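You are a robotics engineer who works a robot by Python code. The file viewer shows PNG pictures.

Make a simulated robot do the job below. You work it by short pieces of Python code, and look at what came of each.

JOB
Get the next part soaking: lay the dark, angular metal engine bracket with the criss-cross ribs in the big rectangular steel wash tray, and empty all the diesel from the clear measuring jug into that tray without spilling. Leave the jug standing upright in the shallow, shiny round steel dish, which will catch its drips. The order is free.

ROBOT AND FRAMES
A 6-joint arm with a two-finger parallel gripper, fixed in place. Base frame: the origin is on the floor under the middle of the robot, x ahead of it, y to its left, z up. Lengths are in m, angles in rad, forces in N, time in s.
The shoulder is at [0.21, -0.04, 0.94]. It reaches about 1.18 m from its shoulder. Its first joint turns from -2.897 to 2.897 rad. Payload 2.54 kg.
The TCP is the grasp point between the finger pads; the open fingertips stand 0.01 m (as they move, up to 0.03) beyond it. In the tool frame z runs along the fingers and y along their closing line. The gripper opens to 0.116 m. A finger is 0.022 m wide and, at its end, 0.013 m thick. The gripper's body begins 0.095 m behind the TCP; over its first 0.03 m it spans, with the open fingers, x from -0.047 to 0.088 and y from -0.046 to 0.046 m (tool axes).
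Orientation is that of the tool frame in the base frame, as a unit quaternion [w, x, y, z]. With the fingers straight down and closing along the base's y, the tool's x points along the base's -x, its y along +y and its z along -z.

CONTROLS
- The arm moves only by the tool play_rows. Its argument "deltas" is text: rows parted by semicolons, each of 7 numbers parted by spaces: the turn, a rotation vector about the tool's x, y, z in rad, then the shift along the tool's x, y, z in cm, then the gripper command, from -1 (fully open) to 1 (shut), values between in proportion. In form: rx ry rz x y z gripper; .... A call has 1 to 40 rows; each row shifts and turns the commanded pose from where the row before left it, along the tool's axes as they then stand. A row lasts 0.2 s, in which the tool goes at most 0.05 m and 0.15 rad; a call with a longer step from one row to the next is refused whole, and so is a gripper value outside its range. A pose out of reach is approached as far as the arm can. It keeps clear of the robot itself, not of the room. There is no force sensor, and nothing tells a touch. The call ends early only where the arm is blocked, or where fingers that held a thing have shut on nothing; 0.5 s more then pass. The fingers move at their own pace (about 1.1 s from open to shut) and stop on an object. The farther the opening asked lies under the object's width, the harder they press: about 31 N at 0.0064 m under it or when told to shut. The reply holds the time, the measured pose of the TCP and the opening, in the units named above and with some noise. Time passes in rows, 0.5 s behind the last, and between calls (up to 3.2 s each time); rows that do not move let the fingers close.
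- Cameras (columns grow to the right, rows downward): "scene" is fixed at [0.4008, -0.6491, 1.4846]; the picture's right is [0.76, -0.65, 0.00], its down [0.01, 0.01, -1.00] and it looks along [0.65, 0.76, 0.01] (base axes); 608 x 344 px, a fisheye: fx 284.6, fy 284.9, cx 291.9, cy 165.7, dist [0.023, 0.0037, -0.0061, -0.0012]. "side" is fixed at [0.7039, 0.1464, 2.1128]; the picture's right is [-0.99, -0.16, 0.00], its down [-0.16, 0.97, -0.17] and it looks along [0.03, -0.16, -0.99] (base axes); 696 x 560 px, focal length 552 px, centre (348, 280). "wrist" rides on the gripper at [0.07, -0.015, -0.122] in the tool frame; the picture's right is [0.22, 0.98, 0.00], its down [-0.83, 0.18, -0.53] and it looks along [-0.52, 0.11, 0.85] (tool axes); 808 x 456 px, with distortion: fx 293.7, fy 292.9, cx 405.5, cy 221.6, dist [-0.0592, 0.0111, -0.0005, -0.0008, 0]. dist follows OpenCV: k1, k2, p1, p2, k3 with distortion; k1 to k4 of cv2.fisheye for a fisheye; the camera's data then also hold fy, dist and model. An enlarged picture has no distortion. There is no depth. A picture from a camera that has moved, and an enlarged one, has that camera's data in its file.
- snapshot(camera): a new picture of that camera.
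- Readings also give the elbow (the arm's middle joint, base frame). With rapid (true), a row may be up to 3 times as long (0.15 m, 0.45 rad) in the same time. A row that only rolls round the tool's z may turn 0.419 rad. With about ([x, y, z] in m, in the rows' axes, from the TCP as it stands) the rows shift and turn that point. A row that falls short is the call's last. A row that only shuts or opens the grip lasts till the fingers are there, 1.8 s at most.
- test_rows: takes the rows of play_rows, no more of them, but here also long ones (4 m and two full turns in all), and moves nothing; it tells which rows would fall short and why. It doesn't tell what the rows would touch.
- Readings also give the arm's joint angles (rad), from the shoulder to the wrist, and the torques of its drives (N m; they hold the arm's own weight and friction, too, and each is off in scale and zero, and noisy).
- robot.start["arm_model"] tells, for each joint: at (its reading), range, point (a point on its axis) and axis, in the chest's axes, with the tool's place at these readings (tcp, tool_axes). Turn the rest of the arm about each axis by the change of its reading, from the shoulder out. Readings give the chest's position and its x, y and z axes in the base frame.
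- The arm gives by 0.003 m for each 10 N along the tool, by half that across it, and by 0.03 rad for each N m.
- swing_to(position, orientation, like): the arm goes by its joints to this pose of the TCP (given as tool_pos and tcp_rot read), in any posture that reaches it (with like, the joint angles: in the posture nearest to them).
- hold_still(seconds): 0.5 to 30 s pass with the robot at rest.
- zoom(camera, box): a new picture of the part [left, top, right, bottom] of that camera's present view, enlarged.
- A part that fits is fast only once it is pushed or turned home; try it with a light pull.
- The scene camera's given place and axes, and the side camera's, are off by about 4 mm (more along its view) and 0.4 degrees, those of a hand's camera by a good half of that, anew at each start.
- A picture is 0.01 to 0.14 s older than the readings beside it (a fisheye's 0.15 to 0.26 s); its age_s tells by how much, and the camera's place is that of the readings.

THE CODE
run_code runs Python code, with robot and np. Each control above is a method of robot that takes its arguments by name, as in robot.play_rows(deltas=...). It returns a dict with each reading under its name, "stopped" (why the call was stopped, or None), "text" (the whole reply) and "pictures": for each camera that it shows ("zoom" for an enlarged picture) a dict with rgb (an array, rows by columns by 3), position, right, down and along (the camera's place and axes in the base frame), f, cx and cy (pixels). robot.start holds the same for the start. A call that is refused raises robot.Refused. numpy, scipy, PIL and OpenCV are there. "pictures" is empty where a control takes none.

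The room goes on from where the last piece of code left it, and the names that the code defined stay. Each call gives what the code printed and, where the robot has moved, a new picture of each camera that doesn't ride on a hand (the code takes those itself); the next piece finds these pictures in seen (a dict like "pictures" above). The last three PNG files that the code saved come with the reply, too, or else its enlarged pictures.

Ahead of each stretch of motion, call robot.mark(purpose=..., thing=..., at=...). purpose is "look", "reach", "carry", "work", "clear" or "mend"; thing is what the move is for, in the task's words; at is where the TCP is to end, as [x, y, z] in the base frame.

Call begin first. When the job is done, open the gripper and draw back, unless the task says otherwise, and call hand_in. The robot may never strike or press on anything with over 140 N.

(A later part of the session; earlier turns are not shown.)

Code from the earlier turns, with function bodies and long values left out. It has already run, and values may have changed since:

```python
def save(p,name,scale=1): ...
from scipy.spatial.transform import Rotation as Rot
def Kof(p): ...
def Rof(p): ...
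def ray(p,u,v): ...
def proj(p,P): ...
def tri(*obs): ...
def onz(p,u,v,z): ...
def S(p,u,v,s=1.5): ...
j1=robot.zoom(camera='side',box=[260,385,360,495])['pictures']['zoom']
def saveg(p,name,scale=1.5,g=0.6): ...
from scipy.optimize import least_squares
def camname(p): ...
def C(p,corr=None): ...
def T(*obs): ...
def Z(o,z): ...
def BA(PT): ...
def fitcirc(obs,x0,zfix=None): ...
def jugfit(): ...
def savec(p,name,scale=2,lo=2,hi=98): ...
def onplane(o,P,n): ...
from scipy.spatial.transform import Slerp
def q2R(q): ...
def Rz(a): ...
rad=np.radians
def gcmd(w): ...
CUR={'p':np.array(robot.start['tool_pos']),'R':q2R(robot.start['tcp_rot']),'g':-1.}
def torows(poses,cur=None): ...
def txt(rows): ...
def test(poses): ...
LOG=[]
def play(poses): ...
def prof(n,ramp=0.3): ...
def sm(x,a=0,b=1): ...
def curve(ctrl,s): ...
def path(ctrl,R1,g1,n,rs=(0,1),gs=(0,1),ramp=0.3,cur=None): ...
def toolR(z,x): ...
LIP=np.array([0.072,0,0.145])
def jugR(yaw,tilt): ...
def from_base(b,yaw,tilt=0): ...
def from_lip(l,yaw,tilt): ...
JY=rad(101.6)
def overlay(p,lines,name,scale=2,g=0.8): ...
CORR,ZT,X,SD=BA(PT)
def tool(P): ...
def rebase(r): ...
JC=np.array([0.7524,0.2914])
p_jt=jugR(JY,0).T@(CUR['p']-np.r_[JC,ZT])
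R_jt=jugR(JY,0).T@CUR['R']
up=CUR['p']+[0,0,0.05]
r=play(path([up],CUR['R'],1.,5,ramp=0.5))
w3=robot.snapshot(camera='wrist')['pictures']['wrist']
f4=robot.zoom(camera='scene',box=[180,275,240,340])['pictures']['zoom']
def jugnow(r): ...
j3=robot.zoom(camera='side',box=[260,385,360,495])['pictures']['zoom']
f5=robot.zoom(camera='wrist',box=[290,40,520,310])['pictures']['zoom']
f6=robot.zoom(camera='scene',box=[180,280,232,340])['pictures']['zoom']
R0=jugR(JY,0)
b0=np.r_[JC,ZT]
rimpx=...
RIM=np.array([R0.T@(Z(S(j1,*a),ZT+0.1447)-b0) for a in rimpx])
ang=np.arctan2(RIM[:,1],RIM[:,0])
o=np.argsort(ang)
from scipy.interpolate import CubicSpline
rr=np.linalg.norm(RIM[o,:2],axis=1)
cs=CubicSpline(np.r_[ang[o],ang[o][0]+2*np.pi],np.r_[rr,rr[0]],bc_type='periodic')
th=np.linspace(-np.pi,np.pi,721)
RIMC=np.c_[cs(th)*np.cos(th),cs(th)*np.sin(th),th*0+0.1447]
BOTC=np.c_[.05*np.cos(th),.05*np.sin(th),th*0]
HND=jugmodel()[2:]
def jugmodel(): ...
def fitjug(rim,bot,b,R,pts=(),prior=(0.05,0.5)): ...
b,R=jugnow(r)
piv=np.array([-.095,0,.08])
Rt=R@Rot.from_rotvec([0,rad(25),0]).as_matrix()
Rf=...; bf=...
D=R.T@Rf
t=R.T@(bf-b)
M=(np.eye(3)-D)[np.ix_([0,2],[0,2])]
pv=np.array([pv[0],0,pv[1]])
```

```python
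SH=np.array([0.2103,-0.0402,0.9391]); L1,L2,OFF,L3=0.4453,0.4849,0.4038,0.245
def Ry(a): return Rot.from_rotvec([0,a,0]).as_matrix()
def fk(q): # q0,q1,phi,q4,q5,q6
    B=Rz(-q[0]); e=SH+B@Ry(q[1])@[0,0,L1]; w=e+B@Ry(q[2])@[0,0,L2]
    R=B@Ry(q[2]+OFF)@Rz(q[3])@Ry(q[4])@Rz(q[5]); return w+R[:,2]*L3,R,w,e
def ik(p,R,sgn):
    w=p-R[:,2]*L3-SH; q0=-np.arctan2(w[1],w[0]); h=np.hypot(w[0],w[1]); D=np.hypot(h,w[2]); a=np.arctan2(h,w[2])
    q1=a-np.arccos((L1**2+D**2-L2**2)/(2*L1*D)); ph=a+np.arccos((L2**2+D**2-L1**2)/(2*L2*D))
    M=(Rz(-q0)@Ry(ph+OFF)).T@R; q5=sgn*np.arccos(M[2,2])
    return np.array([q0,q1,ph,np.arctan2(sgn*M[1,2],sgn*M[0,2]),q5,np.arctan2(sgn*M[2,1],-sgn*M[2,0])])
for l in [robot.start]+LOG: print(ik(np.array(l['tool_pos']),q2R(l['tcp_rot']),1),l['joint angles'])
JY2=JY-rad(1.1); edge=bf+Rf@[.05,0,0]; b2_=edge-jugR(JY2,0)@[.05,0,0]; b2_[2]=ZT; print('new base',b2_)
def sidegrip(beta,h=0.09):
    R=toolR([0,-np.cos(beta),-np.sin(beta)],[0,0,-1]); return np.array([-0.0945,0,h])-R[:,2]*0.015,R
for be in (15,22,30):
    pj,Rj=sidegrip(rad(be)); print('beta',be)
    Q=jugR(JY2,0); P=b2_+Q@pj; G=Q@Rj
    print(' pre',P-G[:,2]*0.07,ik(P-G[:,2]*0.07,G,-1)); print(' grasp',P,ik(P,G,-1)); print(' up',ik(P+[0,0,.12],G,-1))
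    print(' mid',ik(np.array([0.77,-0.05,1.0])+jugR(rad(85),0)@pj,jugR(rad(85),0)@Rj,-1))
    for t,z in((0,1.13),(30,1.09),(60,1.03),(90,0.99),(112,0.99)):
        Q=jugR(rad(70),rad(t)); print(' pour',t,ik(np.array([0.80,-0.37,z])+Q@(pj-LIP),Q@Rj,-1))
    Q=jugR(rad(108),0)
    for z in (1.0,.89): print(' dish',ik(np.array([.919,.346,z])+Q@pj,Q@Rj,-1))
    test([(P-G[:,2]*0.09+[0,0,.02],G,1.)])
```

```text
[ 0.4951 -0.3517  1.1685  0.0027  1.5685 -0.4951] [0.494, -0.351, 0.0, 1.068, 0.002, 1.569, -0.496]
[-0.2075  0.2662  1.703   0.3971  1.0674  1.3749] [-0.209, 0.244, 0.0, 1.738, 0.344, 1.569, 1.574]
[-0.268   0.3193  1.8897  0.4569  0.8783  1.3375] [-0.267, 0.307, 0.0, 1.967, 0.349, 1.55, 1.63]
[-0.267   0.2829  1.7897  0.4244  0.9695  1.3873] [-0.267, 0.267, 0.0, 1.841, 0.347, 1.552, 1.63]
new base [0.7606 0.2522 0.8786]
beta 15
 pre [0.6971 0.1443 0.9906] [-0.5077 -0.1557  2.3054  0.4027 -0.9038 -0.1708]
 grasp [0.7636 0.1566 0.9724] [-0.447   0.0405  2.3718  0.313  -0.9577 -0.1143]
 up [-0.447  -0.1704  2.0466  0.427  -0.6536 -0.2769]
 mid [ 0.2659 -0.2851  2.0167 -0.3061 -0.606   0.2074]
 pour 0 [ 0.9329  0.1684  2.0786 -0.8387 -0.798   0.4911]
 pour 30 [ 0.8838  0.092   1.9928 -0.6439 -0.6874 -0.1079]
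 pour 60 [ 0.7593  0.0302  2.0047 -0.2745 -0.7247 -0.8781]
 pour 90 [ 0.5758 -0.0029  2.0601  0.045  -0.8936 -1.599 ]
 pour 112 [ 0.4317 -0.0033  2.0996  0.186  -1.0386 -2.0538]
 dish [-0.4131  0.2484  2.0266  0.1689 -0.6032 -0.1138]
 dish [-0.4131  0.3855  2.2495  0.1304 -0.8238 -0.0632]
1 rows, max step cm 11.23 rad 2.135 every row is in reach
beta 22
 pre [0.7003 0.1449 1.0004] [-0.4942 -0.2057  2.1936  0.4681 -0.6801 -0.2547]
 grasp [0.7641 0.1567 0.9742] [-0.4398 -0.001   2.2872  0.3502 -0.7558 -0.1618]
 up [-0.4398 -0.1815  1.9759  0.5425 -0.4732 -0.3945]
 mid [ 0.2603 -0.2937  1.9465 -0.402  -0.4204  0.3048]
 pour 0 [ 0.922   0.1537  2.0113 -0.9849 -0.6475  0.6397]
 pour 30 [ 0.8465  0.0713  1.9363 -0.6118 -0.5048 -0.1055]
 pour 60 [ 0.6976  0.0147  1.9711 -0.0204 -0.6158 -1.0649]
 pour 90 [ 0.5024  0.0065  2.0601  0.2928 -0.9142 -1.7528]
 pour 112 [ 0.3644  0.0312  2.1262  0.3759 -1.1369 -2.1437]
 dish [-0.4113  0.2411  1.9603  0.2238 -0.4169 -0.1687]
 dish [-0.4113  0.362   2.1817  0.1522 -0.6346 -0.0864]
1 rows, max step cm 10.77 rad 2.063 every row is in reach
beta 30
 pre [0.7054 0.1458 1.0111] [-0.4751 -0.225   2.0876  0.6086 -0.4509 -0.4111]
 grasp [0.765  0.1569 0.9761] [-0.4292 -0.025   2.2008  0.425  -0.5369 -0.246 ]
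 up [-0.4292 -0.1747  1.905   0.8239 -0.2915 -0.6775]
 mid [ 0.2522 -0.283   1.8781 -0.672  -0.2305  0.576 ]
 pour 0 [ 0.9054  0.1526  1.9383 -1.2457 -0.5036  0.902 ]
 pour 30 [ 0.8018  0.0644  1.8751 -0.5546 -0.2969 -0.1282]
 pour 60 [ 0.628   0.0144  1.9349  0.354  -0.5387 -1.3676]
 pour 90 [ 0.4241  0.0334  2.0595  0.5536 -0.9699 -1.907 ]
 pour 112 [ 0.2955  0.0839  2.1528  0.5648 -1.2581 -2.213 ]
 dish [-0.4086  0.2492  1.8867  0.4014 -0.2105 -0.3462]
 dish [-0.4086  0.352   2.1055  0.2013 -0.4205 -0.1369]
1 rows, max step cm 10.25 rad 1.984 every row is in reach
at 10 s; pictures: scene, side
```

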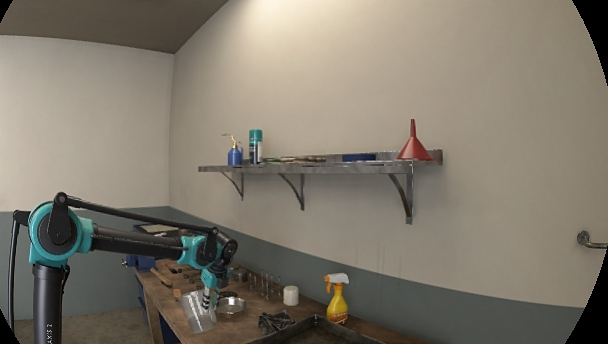

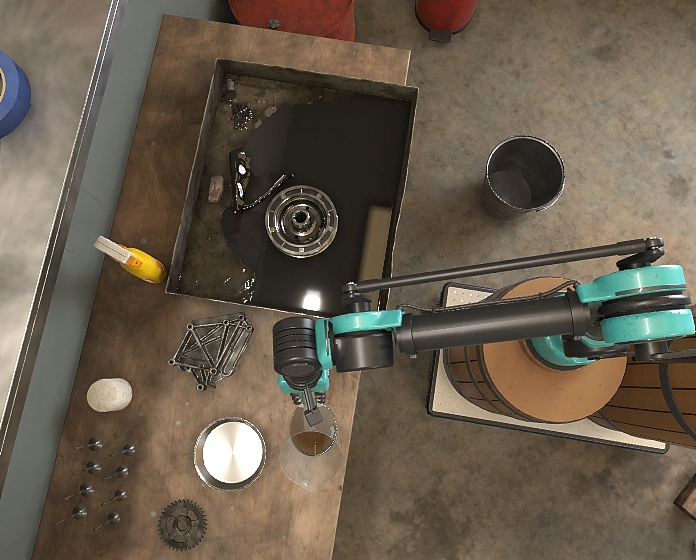

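```python
Am=[];bm=[]
for l in [robot.start]+LOG:
    q=l['joint angles']; w=np.array(l['tool_pos'])-q2R(l['tcp_rot'])[:,2]*L3-SH
    Am+=[[np.sin(q[3]),1,0],[np.cos(q[3]),0,1]]; bm+=[np.hypot(*w[:2])-L1*np.sin(q[1]),w[2]-L1*np.cos(q[1])]
(L2,OA,OB),res_,_,_=np.linalg.lstsq(np.array(Am),np.array(bm),rcond=None); print(L2,OA,OB,res_)
def fk(q):
    B=Rz(-q[0]); e=SH+B@Ry(q[1])@[0,0,L1]; w=e+B@(Ry(q[2])@[0,0,L2]+[OA,0,OB])
    R=B@Ry(np.pi/2)@Rz(q[3])@Ry(q[4])@Rz(q[5]); return w+R[:,2]*L3,R,w,e
def ik(p,R,sgn=1):
    w=p-R[:,2]*L3-SH; q0=-np.arctan2(w[1],w[0]); h=np.hypot(w[0],w[1])-OA; v=w[2]-OB; D=np.hypot(h,v); a=np.arctan2(h,v)
    q1=a-np.arccos((L1**2+D**2-L2**2)/(2*L1*D)); ph=a+np.arccos((L2**2+D**2-L1**2)/(2*L2*D))
    M=(Rz(-q0)@Ry(np.pi/2)).T@R; q5=sgn*np.arccos(M[2,2])
    return np.array([q0,q1,ph,np.arctan2(sgn*M[1,2],sgn*M[0,2]),q5,np.arctan2(sgn*M[2,1],-sgn*M[2,0])])
for l in [robot.start]+LOG: print(ik(np.array(l['tool_pos']),q2R(l['tcp_rot']),1),l['joint angles'])
for be in (20,30):
    pj,Rj=sidegrip(rad(be)); print('beta',be)
    Q=jugR(JY2,0); P=b2_+Q@pj; G=Q@Rj
    print(' pre',P-G[:,2]*0.06,ik(P-G[:,2]*0.06,G)); print(' grasp',P,ik(P,G)); print(' up',ik(P+[0,0,.12],G))
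    print(' mid',ik(np.array([0.78,-0.05,1.0])+jugR(rad(75),0)@pj,jugR(rad(75),0)@Rj))
    for t,z in((0,1.13),(30,1.09),(60,1.03),(90,0.99),(112,0.99)):
        Q=jugR(rad(52),rad(t)); print(' pour',t,np.array([0.82,-0.36,z])+Q@(pj-LIP),ik(np.array([0.82,-0.36,z])+Q@(pj-LIP),Q@Rj))
    Q=jugR(rad(105),0)
    for z in (1.0,.89): print(' dish',ik(np.array([.919,.346,z])+Q@pj,Q@Rj))
```

```text
0.3959685282284572 0.09939769881893917 -0.0009959226596511145 [0.]
[ 0.4951 -0.352   1.0677  0.0027  1.57   -0.4951] [0.494, -0.351, 0.0, 1.068, 0.002, 1.569, -0.496]
[-0.2075  0.2446  1.7365  0.3456  1.5686  1.5737] [-0.209, 0.244, 0.0, 1.738, 0.344, 1.569, 1.574]
[-0.268   0.309   1.966   0.3465  1.5488  1.6336] [-0.267, 0.307, 0.0, 1.967, 0.349, 1.55, 1.63]
[-0.267   0.2654  1.8429  0.3465  1.5496  1.6299] [-0.267, 0.267, 0.0, 1.841, 0.347, 1.552, 1.63]
beta 20
 pre [0.7085 0.1464 0.9942] [-0.489  -0.1044  2.442  -0.691   0.4599  0.7453]
 grasp [0.764  0.1567 0.9737] [-0.4421  0.0804  2.5313 -0.6129  0.4314  0.6588]
 up [-0.4421 -0.1802  2.0965 -0.6129  0.4314  0.6588]
 mid [ 0.1218 -0.3186  2.0486 -0.3662  0.375   0.3909]
 pour 0 [ 0.7064 -0.4825  1.0801] [ 0.7625  0.0138  2.1582  0.2659  0.3624 -0.2834]
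 pour 30 [ 0.7048 -0.4846  1.1301] [ 0.6722 -0.0424  2.0438 -0.5021  0.3447 -0.0229]
 pour 60 [ 0.731  -0.451   1.1493] [ 0.5041 -0.0158  2.0776 -1.2011  0.4931  0.1682]
 pour 90 [ 0.7782 -0.3906  1.1565] [ 0.3148  0.0805  2.1766 -1.5708  0.6975 -0.    ]
 pour 112 [ 0.8188 -0.3386  1.1631] [ 0.1983  0.1677  2.2395 -1.7506  0.7985 -0.2367]
 dish [-0.4361  0.2335  2.0782 -0.4446  0.3886  0.4754]
 dish [-0.4361  0.3915  2.359  -0.4446  0.3886  0.4754]
beta 30
 pre [0.714  0.1474 1.0061] [-0.4675 -0.1751  2.2477 -0.4522  0.5894  0.5289]
 grasp [0.765  0.1569 0.9761] [-0.4292  0.0138  2.3735 -0.3991  0.5736  0.4654]
 up [-0.4292 -0.1856  1.979  -0.3991  0.5736  0.4654]
 mid [ 0.1299 -0.317   1.9355 -0.224   0.5385  0.2594]
 pour 0 [ 0.7073 -0.4832  1.0825] [ 0.7583  0.003   2.0382  0.163   0.5314 -0.1885]
 pour 30 [ 0.7064 -0.4843  1.1321] [ 0.6264 -0.0346  1.9455 -0.5768  0.5429  0.0618]
 pour 60 [ 0.7332 -0.45    1.1504] [ 0.4349  0.0179  2.0191 -1.1863  0.7294  0.1706]
 pour 90 [ 0.7805 -0.3894  1.1565] [ 0.2498  0.1497  2.1657 -1.5708  0.937  -0.    ]
 pour 112 [ 0.821  -0.3376  1.1622] [ 0.1493  0.2601  2.2611 -1.7929  1.0166 -0.2183]
 dish [-0.4302  0.2314  1.9635 -0.2826  0.5476  0.3278]
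 dish [-0.4302  0.3599  2.2375 -0.2826  0.5476  0.3278]
at 10 s; pictures: none, as the robot has not moved
```

```python
rebase(r)
pw=bf+Rf@pv; ax=jugR(JY2,0)[:,1]; tilt=np.arccos(Rf[2,2])
P3=[(CUR['p']+(edge+Rot.from_rotvec(-ax*tilt*s).apply(pw-edge)-pw)+[0,0,0.001*s],CUR['R'],1.) for s in prof(8,0.45)]
print(P3[-1][0],np.degrees(tilt))
P3+=[(P3[-1][0],CUR['R'],1.),(P3[-1][0],CUR['R'],gcmd(0.05))]
robot.mark(purpose='mend',thing='clear measuring jug',at=[float(v) for v in P3[-1][0]])
r=play(P3)
w4=robot.snapshot(camera='wrist')['pictures']['wrist']
f7=robot.zoom(camera='scene',box=[184,284,236,342])['pictures']['zoom']
j4=robot.zoom(camera='side',box=[260,370,360,480])['pictures']['zoom']
JM=[b2_+l@jugR(JY2,0).T for l in jugmodel()]
save(w4,'o1.png',2);save(f7,'o2.png',2);savec(j4,'o3.png',2,1,99)
```

```text
[0.777  0.1605 0.9797] 23.599191784093065
clock: 12.8
tool_pos: [0.7787, 0.1595, 0.9784]
tcp_rot: [-0.134, 0.621, 0.764, 0.111]
finger_gap: 0.0507
joint angles: [-0.197, 0.3, 0.0, 1.972, 0.351, 1.569, 1.564]
joint torques: [-1.54, -24.46, 0.5, -14.09, 0.59, -0.03, 0.03]
elbow: [0.3388, -0.0174, 1.3646]
joints allow a turn about the tool's z of: [1.396, -4.538]
chest position: [0.2109, -0.0003, 0.9382]
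chest axes: [[1.0, 0.0, -0.0009], [0.0, 1.0, -0.0001], [0.0009, 0.0001, 1.0]]
stopped None pos err [ 0.0017 -0.001  -0.0013] rot err [ 0.0033 -0.0027  0.001 ]
at 13 s; pictures: scene, side, o1.png, o2.png, o3.png
```

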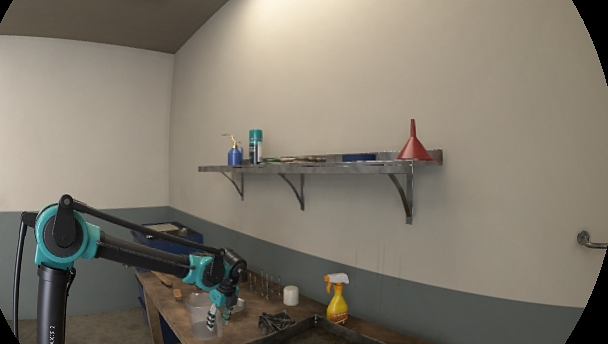

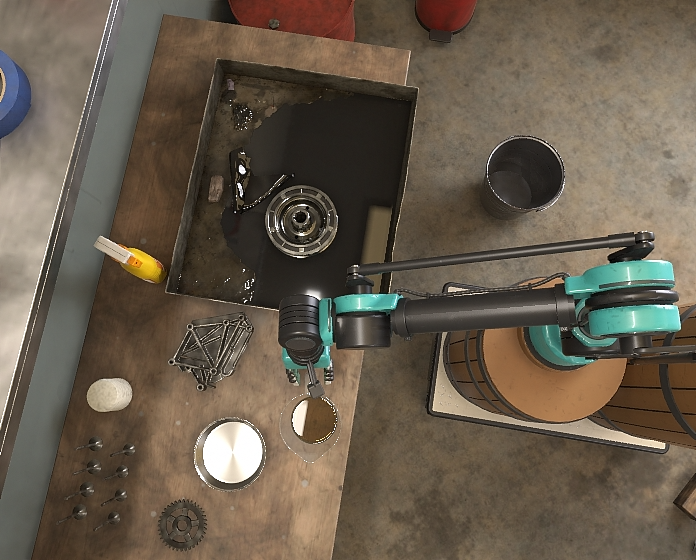

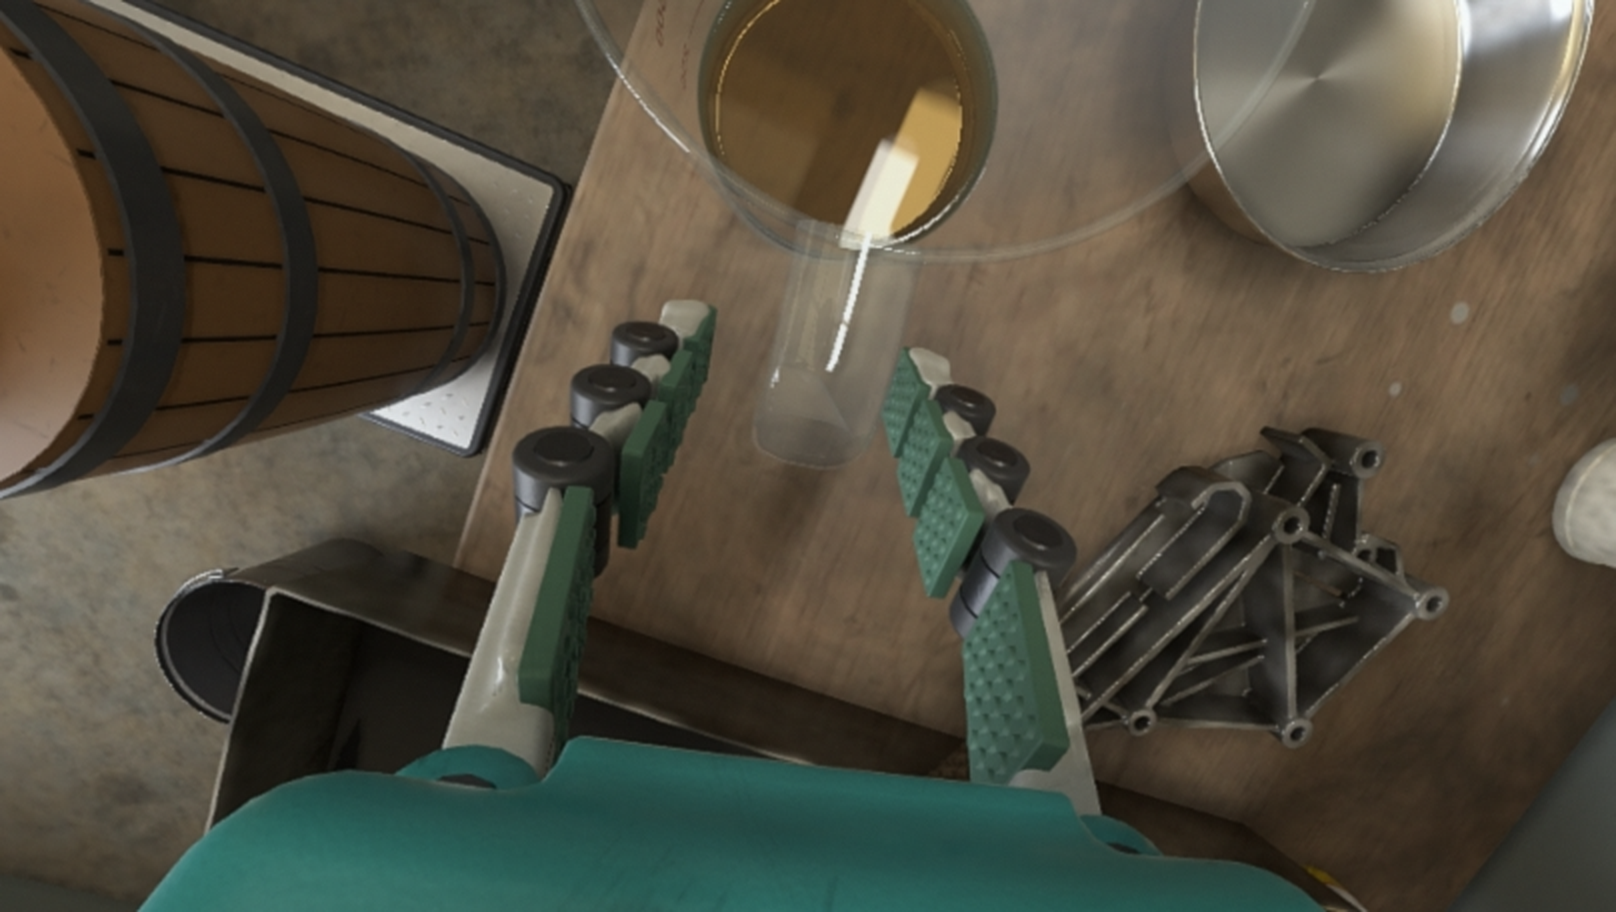

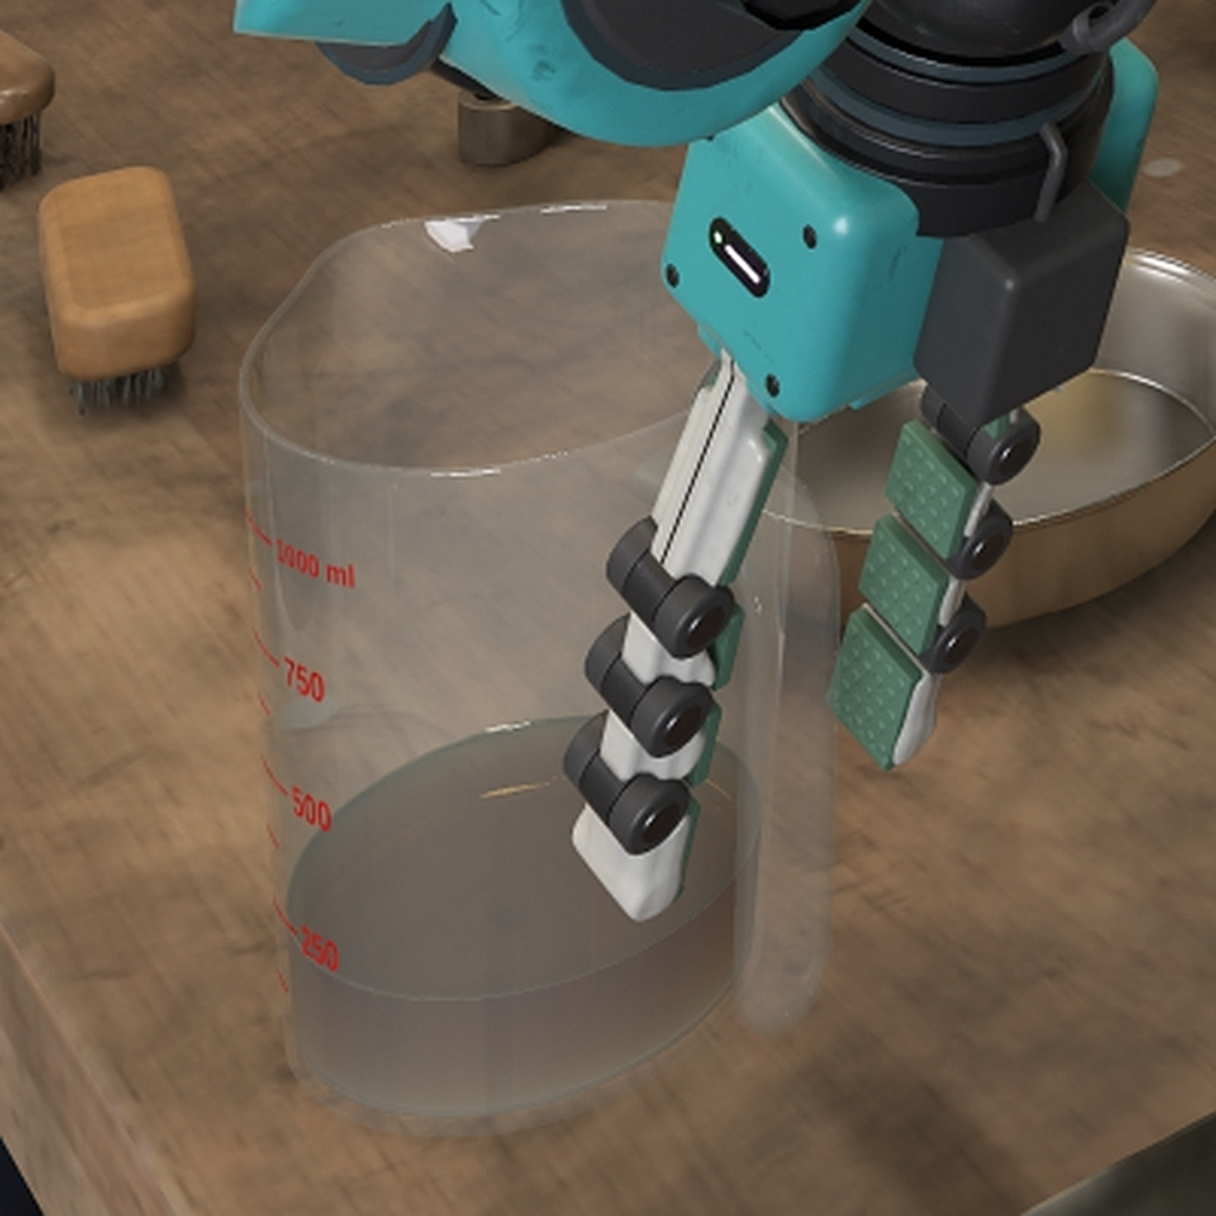

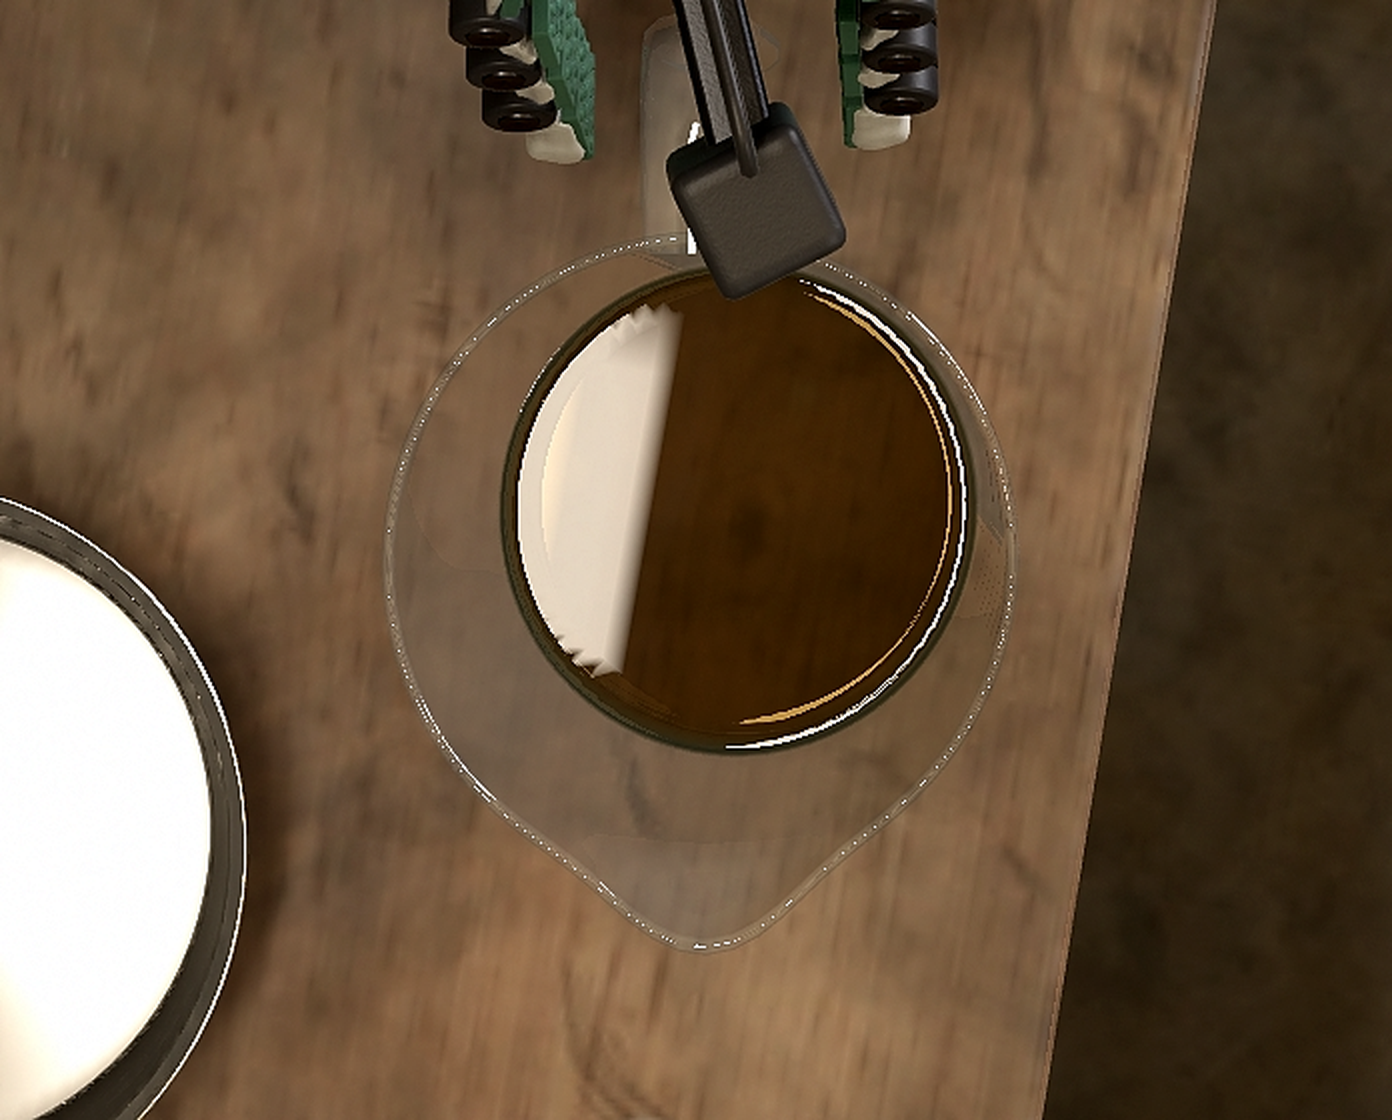

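```python
rebase(r)
bj,Rjug=fitjug([S(j4,*a,2) for a in [(384,560),(430,390),(560,268),(670,233),(850,270),(970,385),(1016,560),(970,728),(430,725),(560,862),(850,862)]]+[S(w4,*a,2) for a in [(578,10),(640,112),(780,220),(950,263),(1100,234),(1260,105)]]+[S(f7,*a,2) for a in [(238,385),(320,460),(460,477),(640,437),(610,200)]],
  [S(f7,*a,2) for a in [(288,1065),(350,1120),(450,1137),(600,1102)]],b2_,jugR(JY2,0),[(S(j4,700,953,2),LIP)])
print(bj,np.degrees(Rot.from_matrix(jugR(JY2,0).T@Rjug).as_rotvec()))
JY3=np.arctan2(Rjug[1,0],Rjug[0,0]); c=bj+Rjug@[0,0,.11]; bj=np.r_[c[:2],ZT]; Rjug=jugR(JY3,0); print(bj,np.degrees(JY3))
def box(lo,hi,d=0.006):
    ax=[np.linspace(l,h,max(2,int(np.ceil((h-l)/d))+1)) for l,h in zip(lo,hi)]; G=np.array(np.meshgrid(*ax)).reshape(3,-1).T
    return G[np.any(np.isclose(G,lo)|np.isclose(G,hi),axis=1)]
FIX=np.vstack([box([-.026,-.048,-.145],[.026,.048,-.088]),box([-.048,-.018,-.14],[-.025,.018,-.1]),box([.055,-.036,-.15],[.095,.005,-.112]),box([-.035,-.035,-.2],[.035,.035,-.14],.01),box([-.055,-.055,-.3],[.055,.055,-.19],.015)])
def hand(g):
    w=(1-g)/2*0.116; zt=np.interp(w,[0,.03,.066,.09,.116],[.028,.0305,.028,.022,.011]); out=[FIX]
    f=np.vstack([box([-.0115,0,-.018],[.0115,.013,0],.004),box([-.0145,0,-.078],[.0145,.019,-.018],.004)]); f[:,1]+=w/2-0.07*f[:,2]; f[:,2]+=zt
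    l=box([-.012,0,0],[.012,.018,.05]); u=l[:,2]/.05; l[:,1]+=(w/2+.005)*(1-u)+.024*u; l[:,2]=(zt-.07)*(1-u)-.095*u
    for s in (1,-1): out+=[f*[1,s,1],l*[1,s,1]]
    return np.vstack(out)
def dbox(P,lo,hi):
    q=np.maximum(np.array(lo)-P,P-np.array(hi)); return (np.linalg.norm(np.maximum(q,0),axis=1)+np.minimum(q.max(1),0)).min()
def dcyl(P,c,r0,r1,z0,z1):
    rr=np.linalg.norm(P[:,:2]-c,axis=1)-np.interp(P[:,2],[z0,z1],[r0,r1]); dz=np.maximum(z0-P[:,2],P[:,2]-z1); q=np.c_[rr,dz]
    return (np.linalg.norm(np.maximum(q,0),axis=1)+np.minimum(q.max(1),0)).min()
def djug(P,b,R):
    L=(P-b)@R; return dcyl(L,[0,0],.05,.06,0,.145),min(dbox(L,[-.1,-.011,.025],[-.09,.011,.138]),dbox(L,[-.1,-.011,.128],[-.055,.011,.138]))
def denv(P):
    return dict(table=dbox(P,[.678,-.65,.8],[1.3,1.2,ZT]),tray=min(dbox(P,[.645,.02,.87],[1.12,.04,.944]),dbox(P,[.645,-.52,.87],[1.12,-.505,.944]),dbox(P,[.64,-.52,.87],[.66,.04,.946]),dbox(P,[1.1,-.52,.87],[1.12,.04,.944])),pulley=dcyl(P,[.858,-.171],.085,.085,.88,.952),dish=dcyl(P,[.9195,.3465],.066,.075,ZT,.92))
def report(poses,jug=None,extra=None):
    for P,Q,g in poses:
        H=hand(g) if extra is None else np.vstack([hand(g),extra]); W=P+H@Q.T; d=denv(W)
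        print(P,'q',ik(P,Q).round(2),{k:round(float(v),3) for k,v in d.items()},np.round(djug(W,*jug),3) if jug else '')
BETA=rad(25); pj,Rj=sidegrip(BETA); pg=bj+Rjug@pj; Rg=Rjug@Rj; pre=pg-Rg[:,2]*0.055; dS3=Rjug[:,0]; nS3=-Rjug[:,1]
p0=CUR['p']
P4=path([p0-dS3*0.035+[0,0,.012],p0-dS3*0.058-nS3*0.035+[0,0,.03],p0-dS3*0.015-nS3*0.085+[0,0,.035],pre],Rg,gcmd(0.028),19,rs=(0.1,1),gs=(0.45,0.95),ramp=0.25)
test(P4); report(P4+[(pg,Rg,gcmd(0.028))],(bj,Rjug))
```

```text
rms 0.6606210009468622
[0.7593 0.2534 0.8782] [-0.0399 -0.5256  0.3304]
[0.7594 0.2524 0.8786] 100.83055418545722
19 rows, max step cm 0.97 rad 0.237 every row is in reach
[0.7788 0.1592 0.9785] q [-0.2   0.3   1.97  0.35  1.57  1.56] {'table': 0.069, 'tray': 0.101, 'pulley': 0.204, 'dish': 0.122} [0.023 0.012]
[0.7791 0.1571 0.9792] q [-0.19  0.3   1.97  0.35  1.57  1.56] {'table': 0.069, 'tray': 0.099, 'pulley': 0.202, 'dish': 0.124} [0.025 0.012]
[0.7798 0.1522 0.981 ] q [-0.19  0.3   1.97  0.35  1.57  1.55] {'table': 0.071, 'tray': 0.095, 'pulley': 0.199, 'dish': 0.128} [0.03  0.013]
[0.7803 0.1447 0.9839] q [-0.17  0.29  1.96  0.35  1.58  1.54] {'table': 0.074, 'tray': 0.089, 'pulley': 0.194, 'dish': 0.135} [0.036 0.014]
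[0.7796 0.1358 0.9875] q [-0.17  0.28  1.95  0.32  1.56  1.5 ] {'table': 0.077, 'tray': 0.08, 'pulley': 0.193, 'dish': 0.143} [0.044 0.012]
[0.7771 0.1273 0.9914] q [-0.18  0.24  1.94  0.26  1.52  1.43] {'table': 0.079, 'tray': 0.07, 'pulley': 0.195, 'dish': 0.152} [0.05  0.009]
[0.7724 0.12   0.9955] q [-0.2   0.19  1.93  0.18  1.45  1.33] {'table': 0.081, 'tray': 0.06, 'pulley': 0.202, 'dish': 0.161} [0.052 0.011]
[0.7653 0.1147 0.9994] q [-0.24  0.12  1.94  0.09  1.35  1.23] {'table': 0.084, 'tray': 0.052, 'pulley': 0.195, 'dish': 0.17} [0.049 0.008]
[0.7566 0.1119 1.0027] q [-0.28  0.05  1.95 -0.02  1.24  1.14] {'table': 0.084, 'tray': 0.046, 'pulley': 0.189, 'dish': 0.177} [0.042 0.002]
[0.7474 0.1115 1.0054] q [-0.32 -0.03  1.98 -0.12  1.12  1.04] {'table': 0.085, 'tray': 0.046, 'pulley': 0.186, 'dish': 0.184} [ 0.037 -0.001]
[0.738  0.113  1.0075] q [-0.37 -0.09  2.03 -0.23  0.99  0.95] {'table': 0.089, 'tray': 0.051, 'pulley': 0.188, 'dish': 0.19} [0.036 0.005]
[0.7289 0.1159 1.009 ] q [-0.4  -0.15  2.08 -0.33  0.86  0.86] {'table': 0.093, 'tray': 0.057, 'pulley': 0.193, 'dish': 0.196} [0.037 0.008]
[0.7204 0.1204 1.0096] q [-0.43 -0.19  2.14 -0.41  0.75  0.78] {'table': 0.098, 'tray': 0.061, 'pulley': 0.202, 'dish': 0.2} [0.038 0.014]
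[0.7132 0.1269 1.0089] q [-0.45 -0.2   2.2  -0.47  0.64  0.7 ] {'table': 0.101, 'tray': 0.068, 'pulley': 0.213, 'dish': 0.201} [0.034 0.022]
[0.7098 0.1352 1.006 ] q [-0.46 -0.19  2.27 -0.51  0.57  0.64] {'table': 0.102, 'tray': 0.075, 'pulley': 0.224, 'dish': 0.198} [0.029 0.026]
[0.7111 0.1421 1.0022] q [-0.47 -0.16  2.32 -0.53  0.53  0.61] {'table': 0.1, 'tray': 0.078, 'pulley': 0.229, 'dish': 0.192} [0.023 0.025]
[0.7134 0.1459 0.9995] q [-0.47 -0.14  2.34 -0.54  0.52  0.6 ] {'table': 0.098, 'tray': 0.075, 'pulley': 0.231, 'dish': 0.187} [0.018 0.023]
[0.7146 0.1474 0.9983] q [-0.47 -0.14  2.35 -0.54  0.51  0.6 ] {'table': 0.097, 'tray': 0.074, 'pulley': 0.231, 'dish': 0.185} [0.016 0.022]
[0.7148 0.1476 0.9981] q [-0.47 -0.14  2.35 -0.54  0.51  0.6 ] {'table': 0.096, 'tray': 0.074, 'pulley': 0.232, 'dish': 0.185} [0.016 0.022]
[0.7638 0.157  0.9749] q [-0.43  0.04  2.45 -0.48  0.5   0.53] {'table': 0.073, 'tray': 0.056, 'pulley': 0.222, 'dish': 0.138} [0.002 0.008]
at 13 s; pictures: scene, side
```

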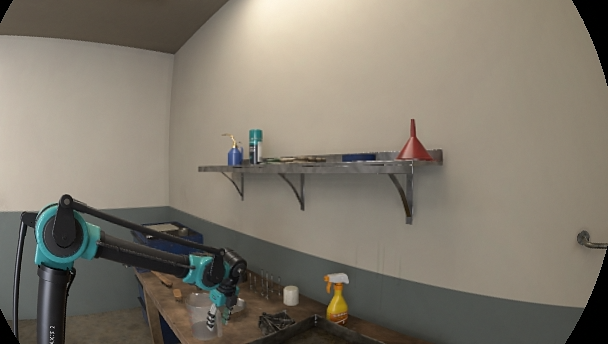

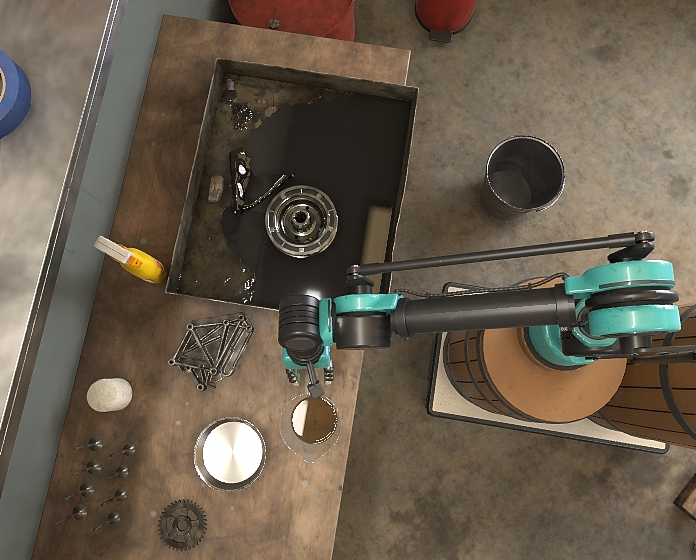

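```python
def path2(ctrl,R1,g1,n,r0=0,r1=None,gs=(0,1),ramp=0.3,rramp=0.25,cur=None):
    cur=cur or CUR; r1=r1 or n; s=prof(n,ramp); P=curve([cur['p']]+list(ctrl),s); u=np.r_[np.zeros(r0),prof(r1-r0,rramp),np.ones(n-r1)]
    sl=Slerp([0,1],Rot.from_matrix([cur['R'],R1]))
    return [(P[i],sl(float(np.clip(u[i],0,1))).as_matrix(),cur['g']+(g1-cur['g'])*float(sm(s[i],*gs))) for i in range(n)]
P4=path2([p0-dS3*0.055+[0,0,.015],p0-dS3*0.082-nS3*0.045+[0,0,.03],p0-dS3*0.018-nS3*0.095+[0,0,.035],pre-dS3*0.001],Rg,gcmd(0.025),22,r0=2,gs=(0.3,0.8),ramp=0.22,rramp=0.22)
test(P4); cl=np.array([djug(P+hand(g)@Q.T,bj,Rjug)+(min(denv(P+hand(g)@Q.T).values()),) for P,Q,g in P4]); print(cl.T)
if cl.min()>0.011 and np.linalg.norm(torows(P4)[:,:3],axis=1).max()<0.149:
    robot.mark(purpose='mend',thing='clear measuring jug',at=[float(v) for v in pg])
    r=play(P4)
    w5=robot.snapshot(camera='wrist')['pictures']['wrist']
    f8=robot.zoom(camera='wrist',box=[290,20,520,290])['pictures']['zoom']
    f9=robot.zoom(camera='scene',box=[170,284,236,342])['pictures']['zoom']
    JM=[bj+l@Rjug.T for l in jugmodel()]
    overlay(w5,JM,'o1.png');save(f8,'o2.png',2);save(f9,'o3.png',2)
```

```text
22 rows, max step cm 1.03 rad 0.13 every row is in reach
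[[0.0232 0.0253 0.0301 0.0374 0.046  0.0538 0.0592 0.0615 0.0618 0.0613
  0.0602 0.0593 0.0591 0.058  0.056  0.0519 0.043  0.0334 0.0258 0.021
  0.0189 0.0186]
 [0.0123 0.0124 0.0125 0.013  0.0133 0.0136 0.0175 0.0215 0.0211 0.0215
  0.0199 0.0214 0.0271 0.0297 0.0291 0.0286 0.0299 0.0289 0.0257 0.0227
  0.0216 0.0215]
 [0.0685 0.0691 0.0705 0.0721 0.0735 0.0634 0.0523 0.0431 0.0349 0.0318
  0.0333 0.0377 0.0436 0.0501 0.0566 0.0626 0.0686 0.0748 0.0795 0.0787
  0.0742 0.0735]]
clock: 17.6
tool_pos: [0.7133, 0.1464, 0.9973]
tcp_rot: [0.532, -0.076, 0.842, 0.049]
finger_gap: 0.0244
joint angles: [-0.473, -0.141, 0.0, 2.344, -0.543, 0.524, 0.609]
joint torques: [-0.9, -8.89, 0.33, -13.13, -0.45, -1.23, -0.06]
elbow: [0.1534, -0.0711, 1.3815]
joints allow a turn about the tool's z of: [2.443, -3.491]
chest position: [0.2107, -0.0004, 0.9383]
chest axes: [[1.0, 0.0, -0.0006], [0.0, 1.0, 0.0], [0.0006, 0.0, 1.0]]
stopped None pos err [-0.0017 -0.0003 -0.0008] rot err [ 0.0003  0.0075 -0.0079]
at 18 s; pictures: scene, side, o1.png, o2.png, o3.png
```

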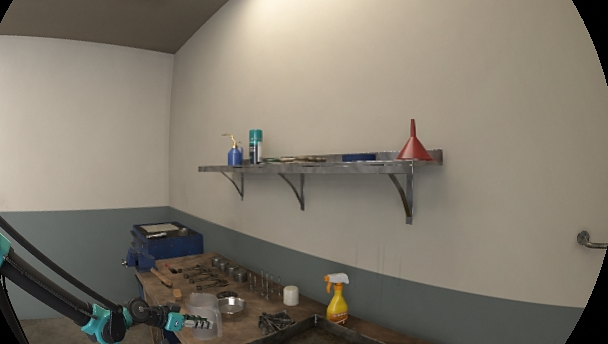

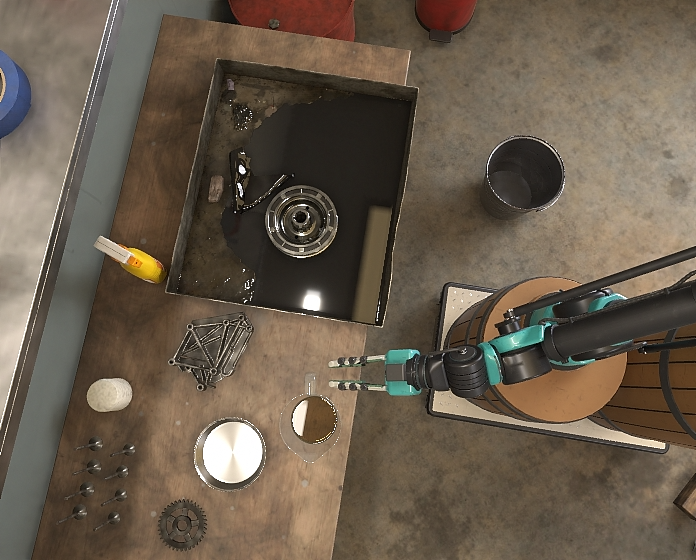

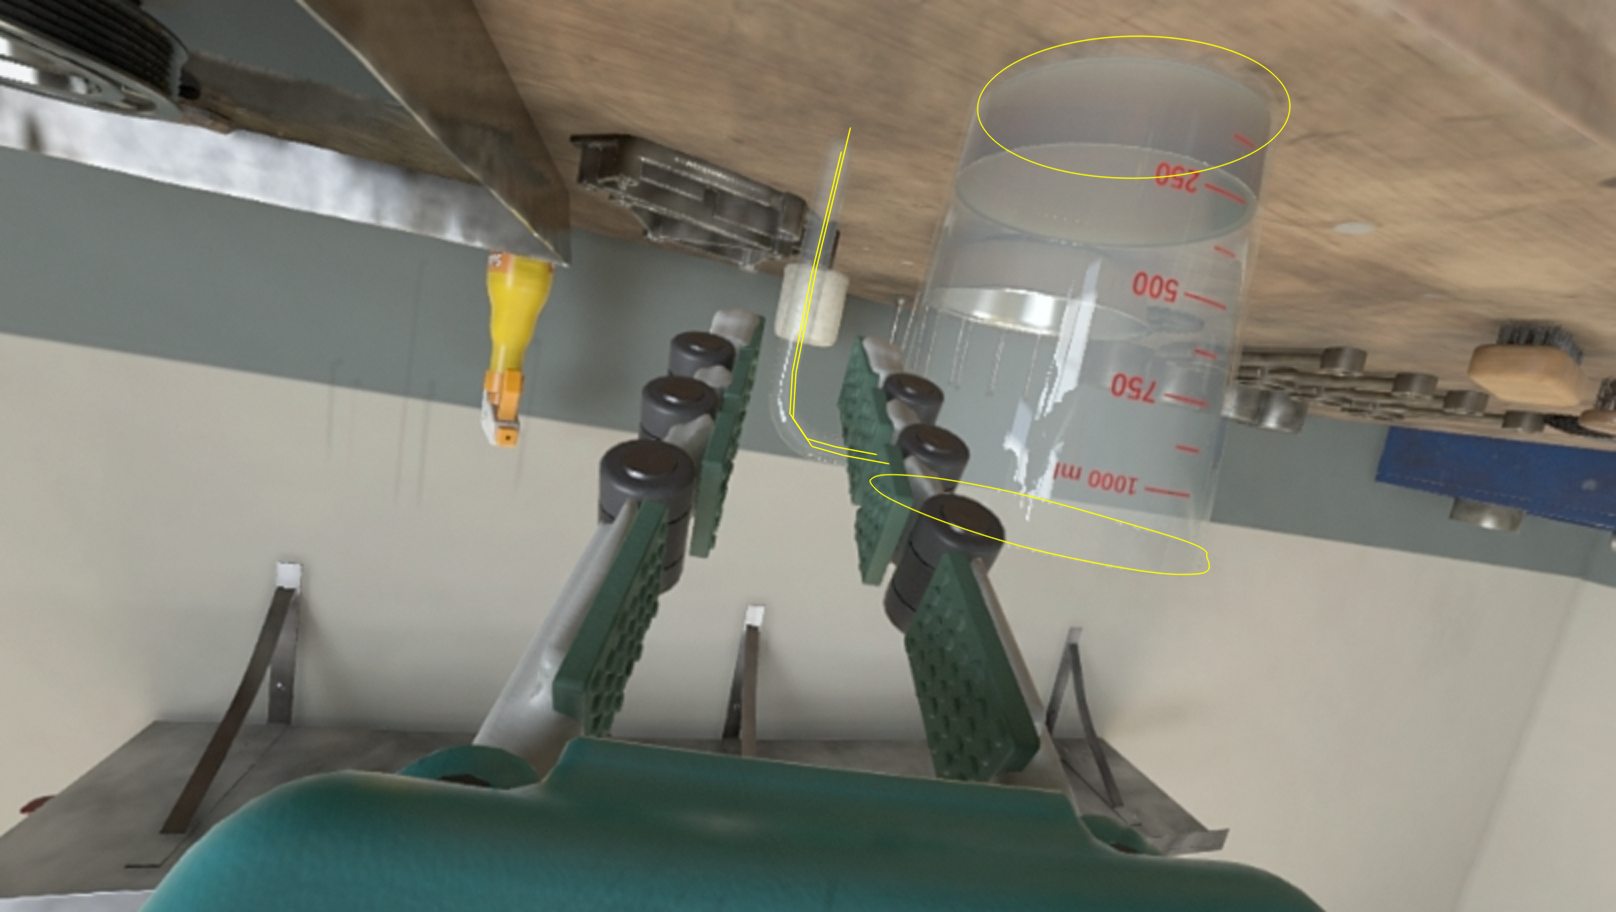

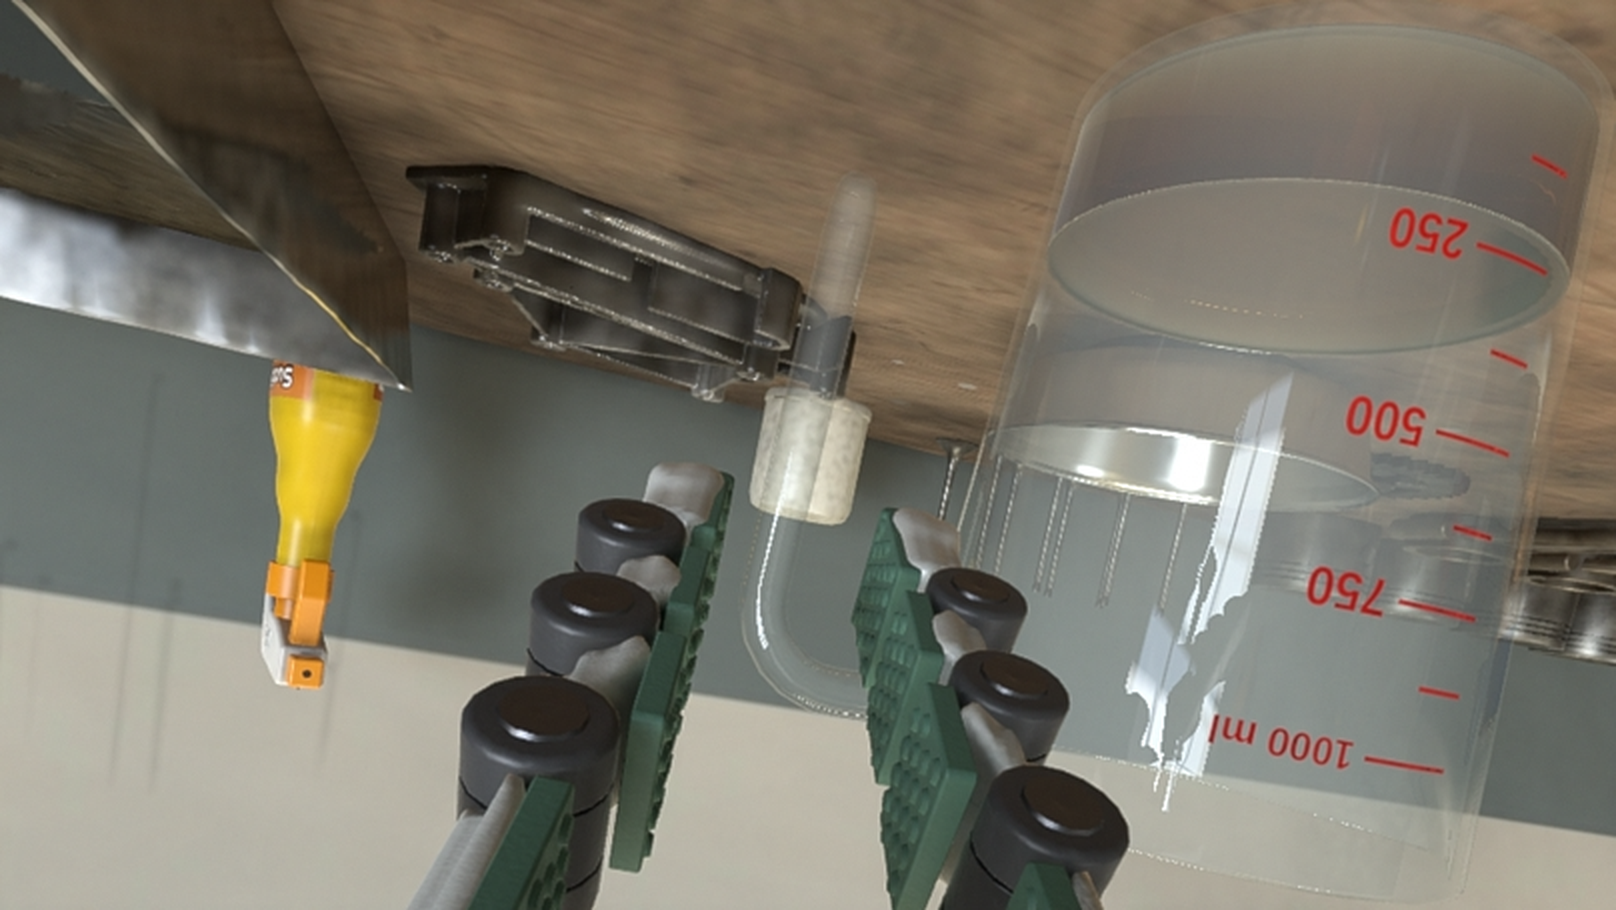

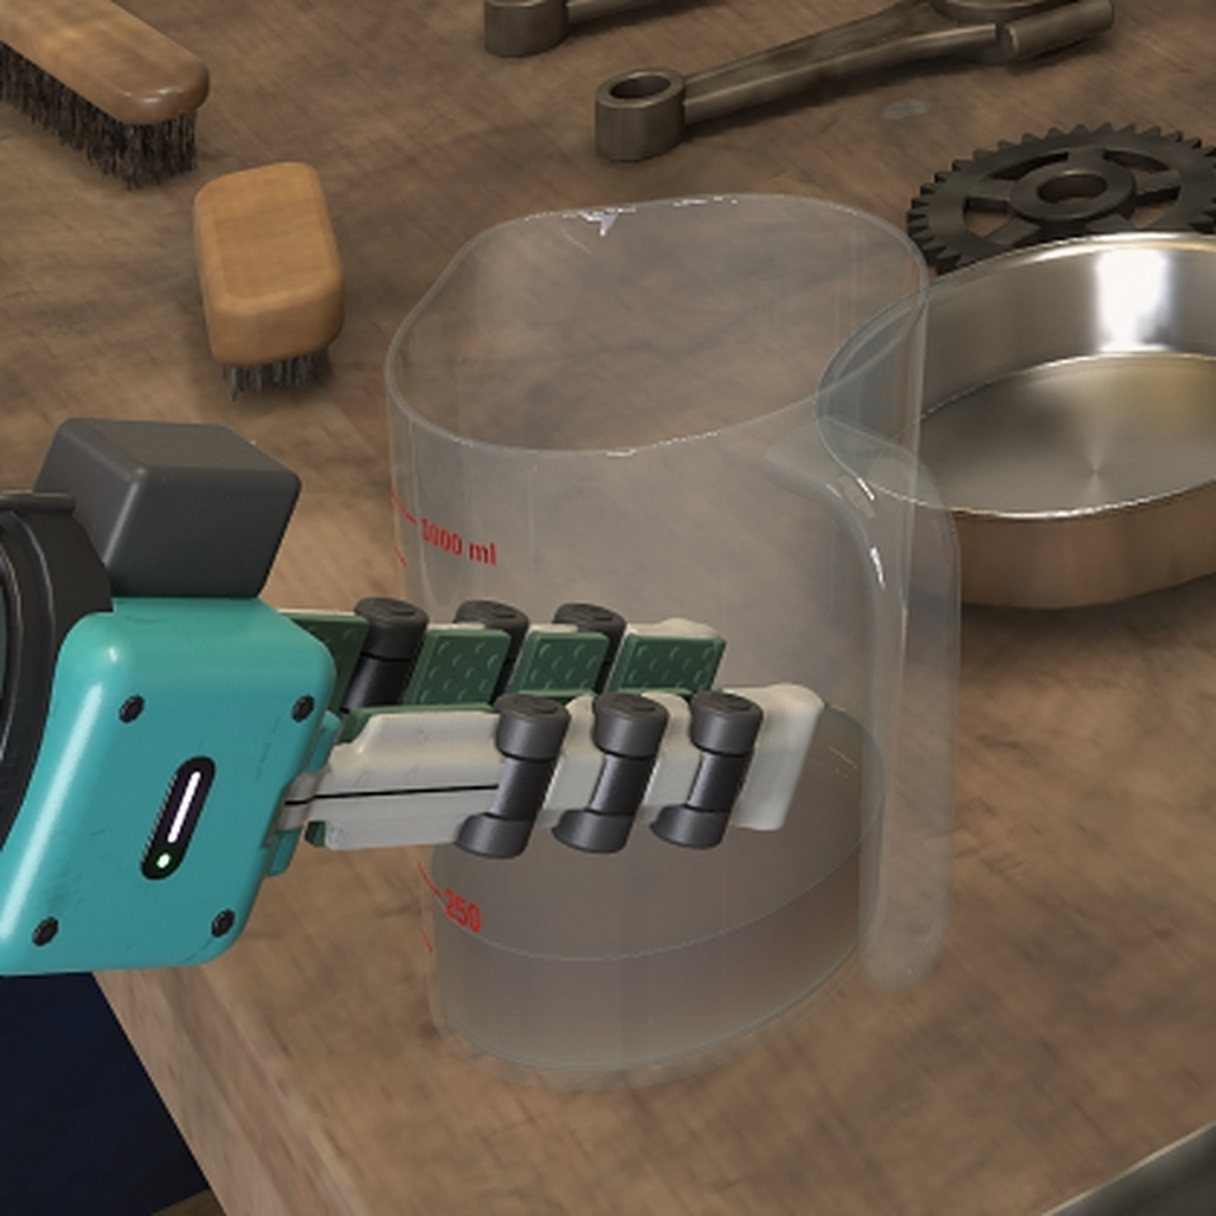

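```python
rebase(r); Rm=CUR['R']; pm=CUR['p']
for a in [(752,540),(796,548),(742,610),(814,280),(860,290),(834,195),(874,200),(963,505),(1020,330)]:
    P=onplane(S(f8,*a,2),bj,Rjug[:,1]); print(a,Rjug.T@(P-bj),tool(P))
for a in [(734,478),(884,510)]:
    print(a,tool(onplane(S(f8,*a,2),pm+Rm[:,2]*0.030,Rm[:,2])))
j5=robot.zoom(camera='side',box=[280,335,400,440])['pictures']['zoom']; savec(j5,'o3.png',2,1,99)
```

```text
(752, 540) [-0.1029  0.      0.1057] [-0.0163 -0.0069  0.0645]
(796, 548) [-0.0934 -0.      0.1056] [-0.016   0.0025  0.0645]
(742, 610) [-0.1022  0.      0.1206] [-0.0297 -0.0062  0.0581]
(814, 280) [-0.1003  0.      0.0515] [ 0.0327 -0.0045  0.0877]
(860, 290) [-0.0907  0.      0.0514] [0.0329 0.0052 0.0877]
(834, 195) [-0.0996  0.      0.0345] [ 0.0481 -0.0038  0.095 ]
(874, 200) [-0.0914 -0.      0.0336] [0.049  0.0044 0.0954]
(963, 505) [-0.0601  0.      0.0896] [-0.0015  0.0358  0.0711]
(1020, 330) [-0.056  -0.      0.0519] [0.0326 0.0398 0.0873]
(734, 478) [ 0.0094 -0.0131  0.03  ]
(884, 510) [0.0094 0.0126 0.03  ]
at 18 s; pictures: o3.png
```

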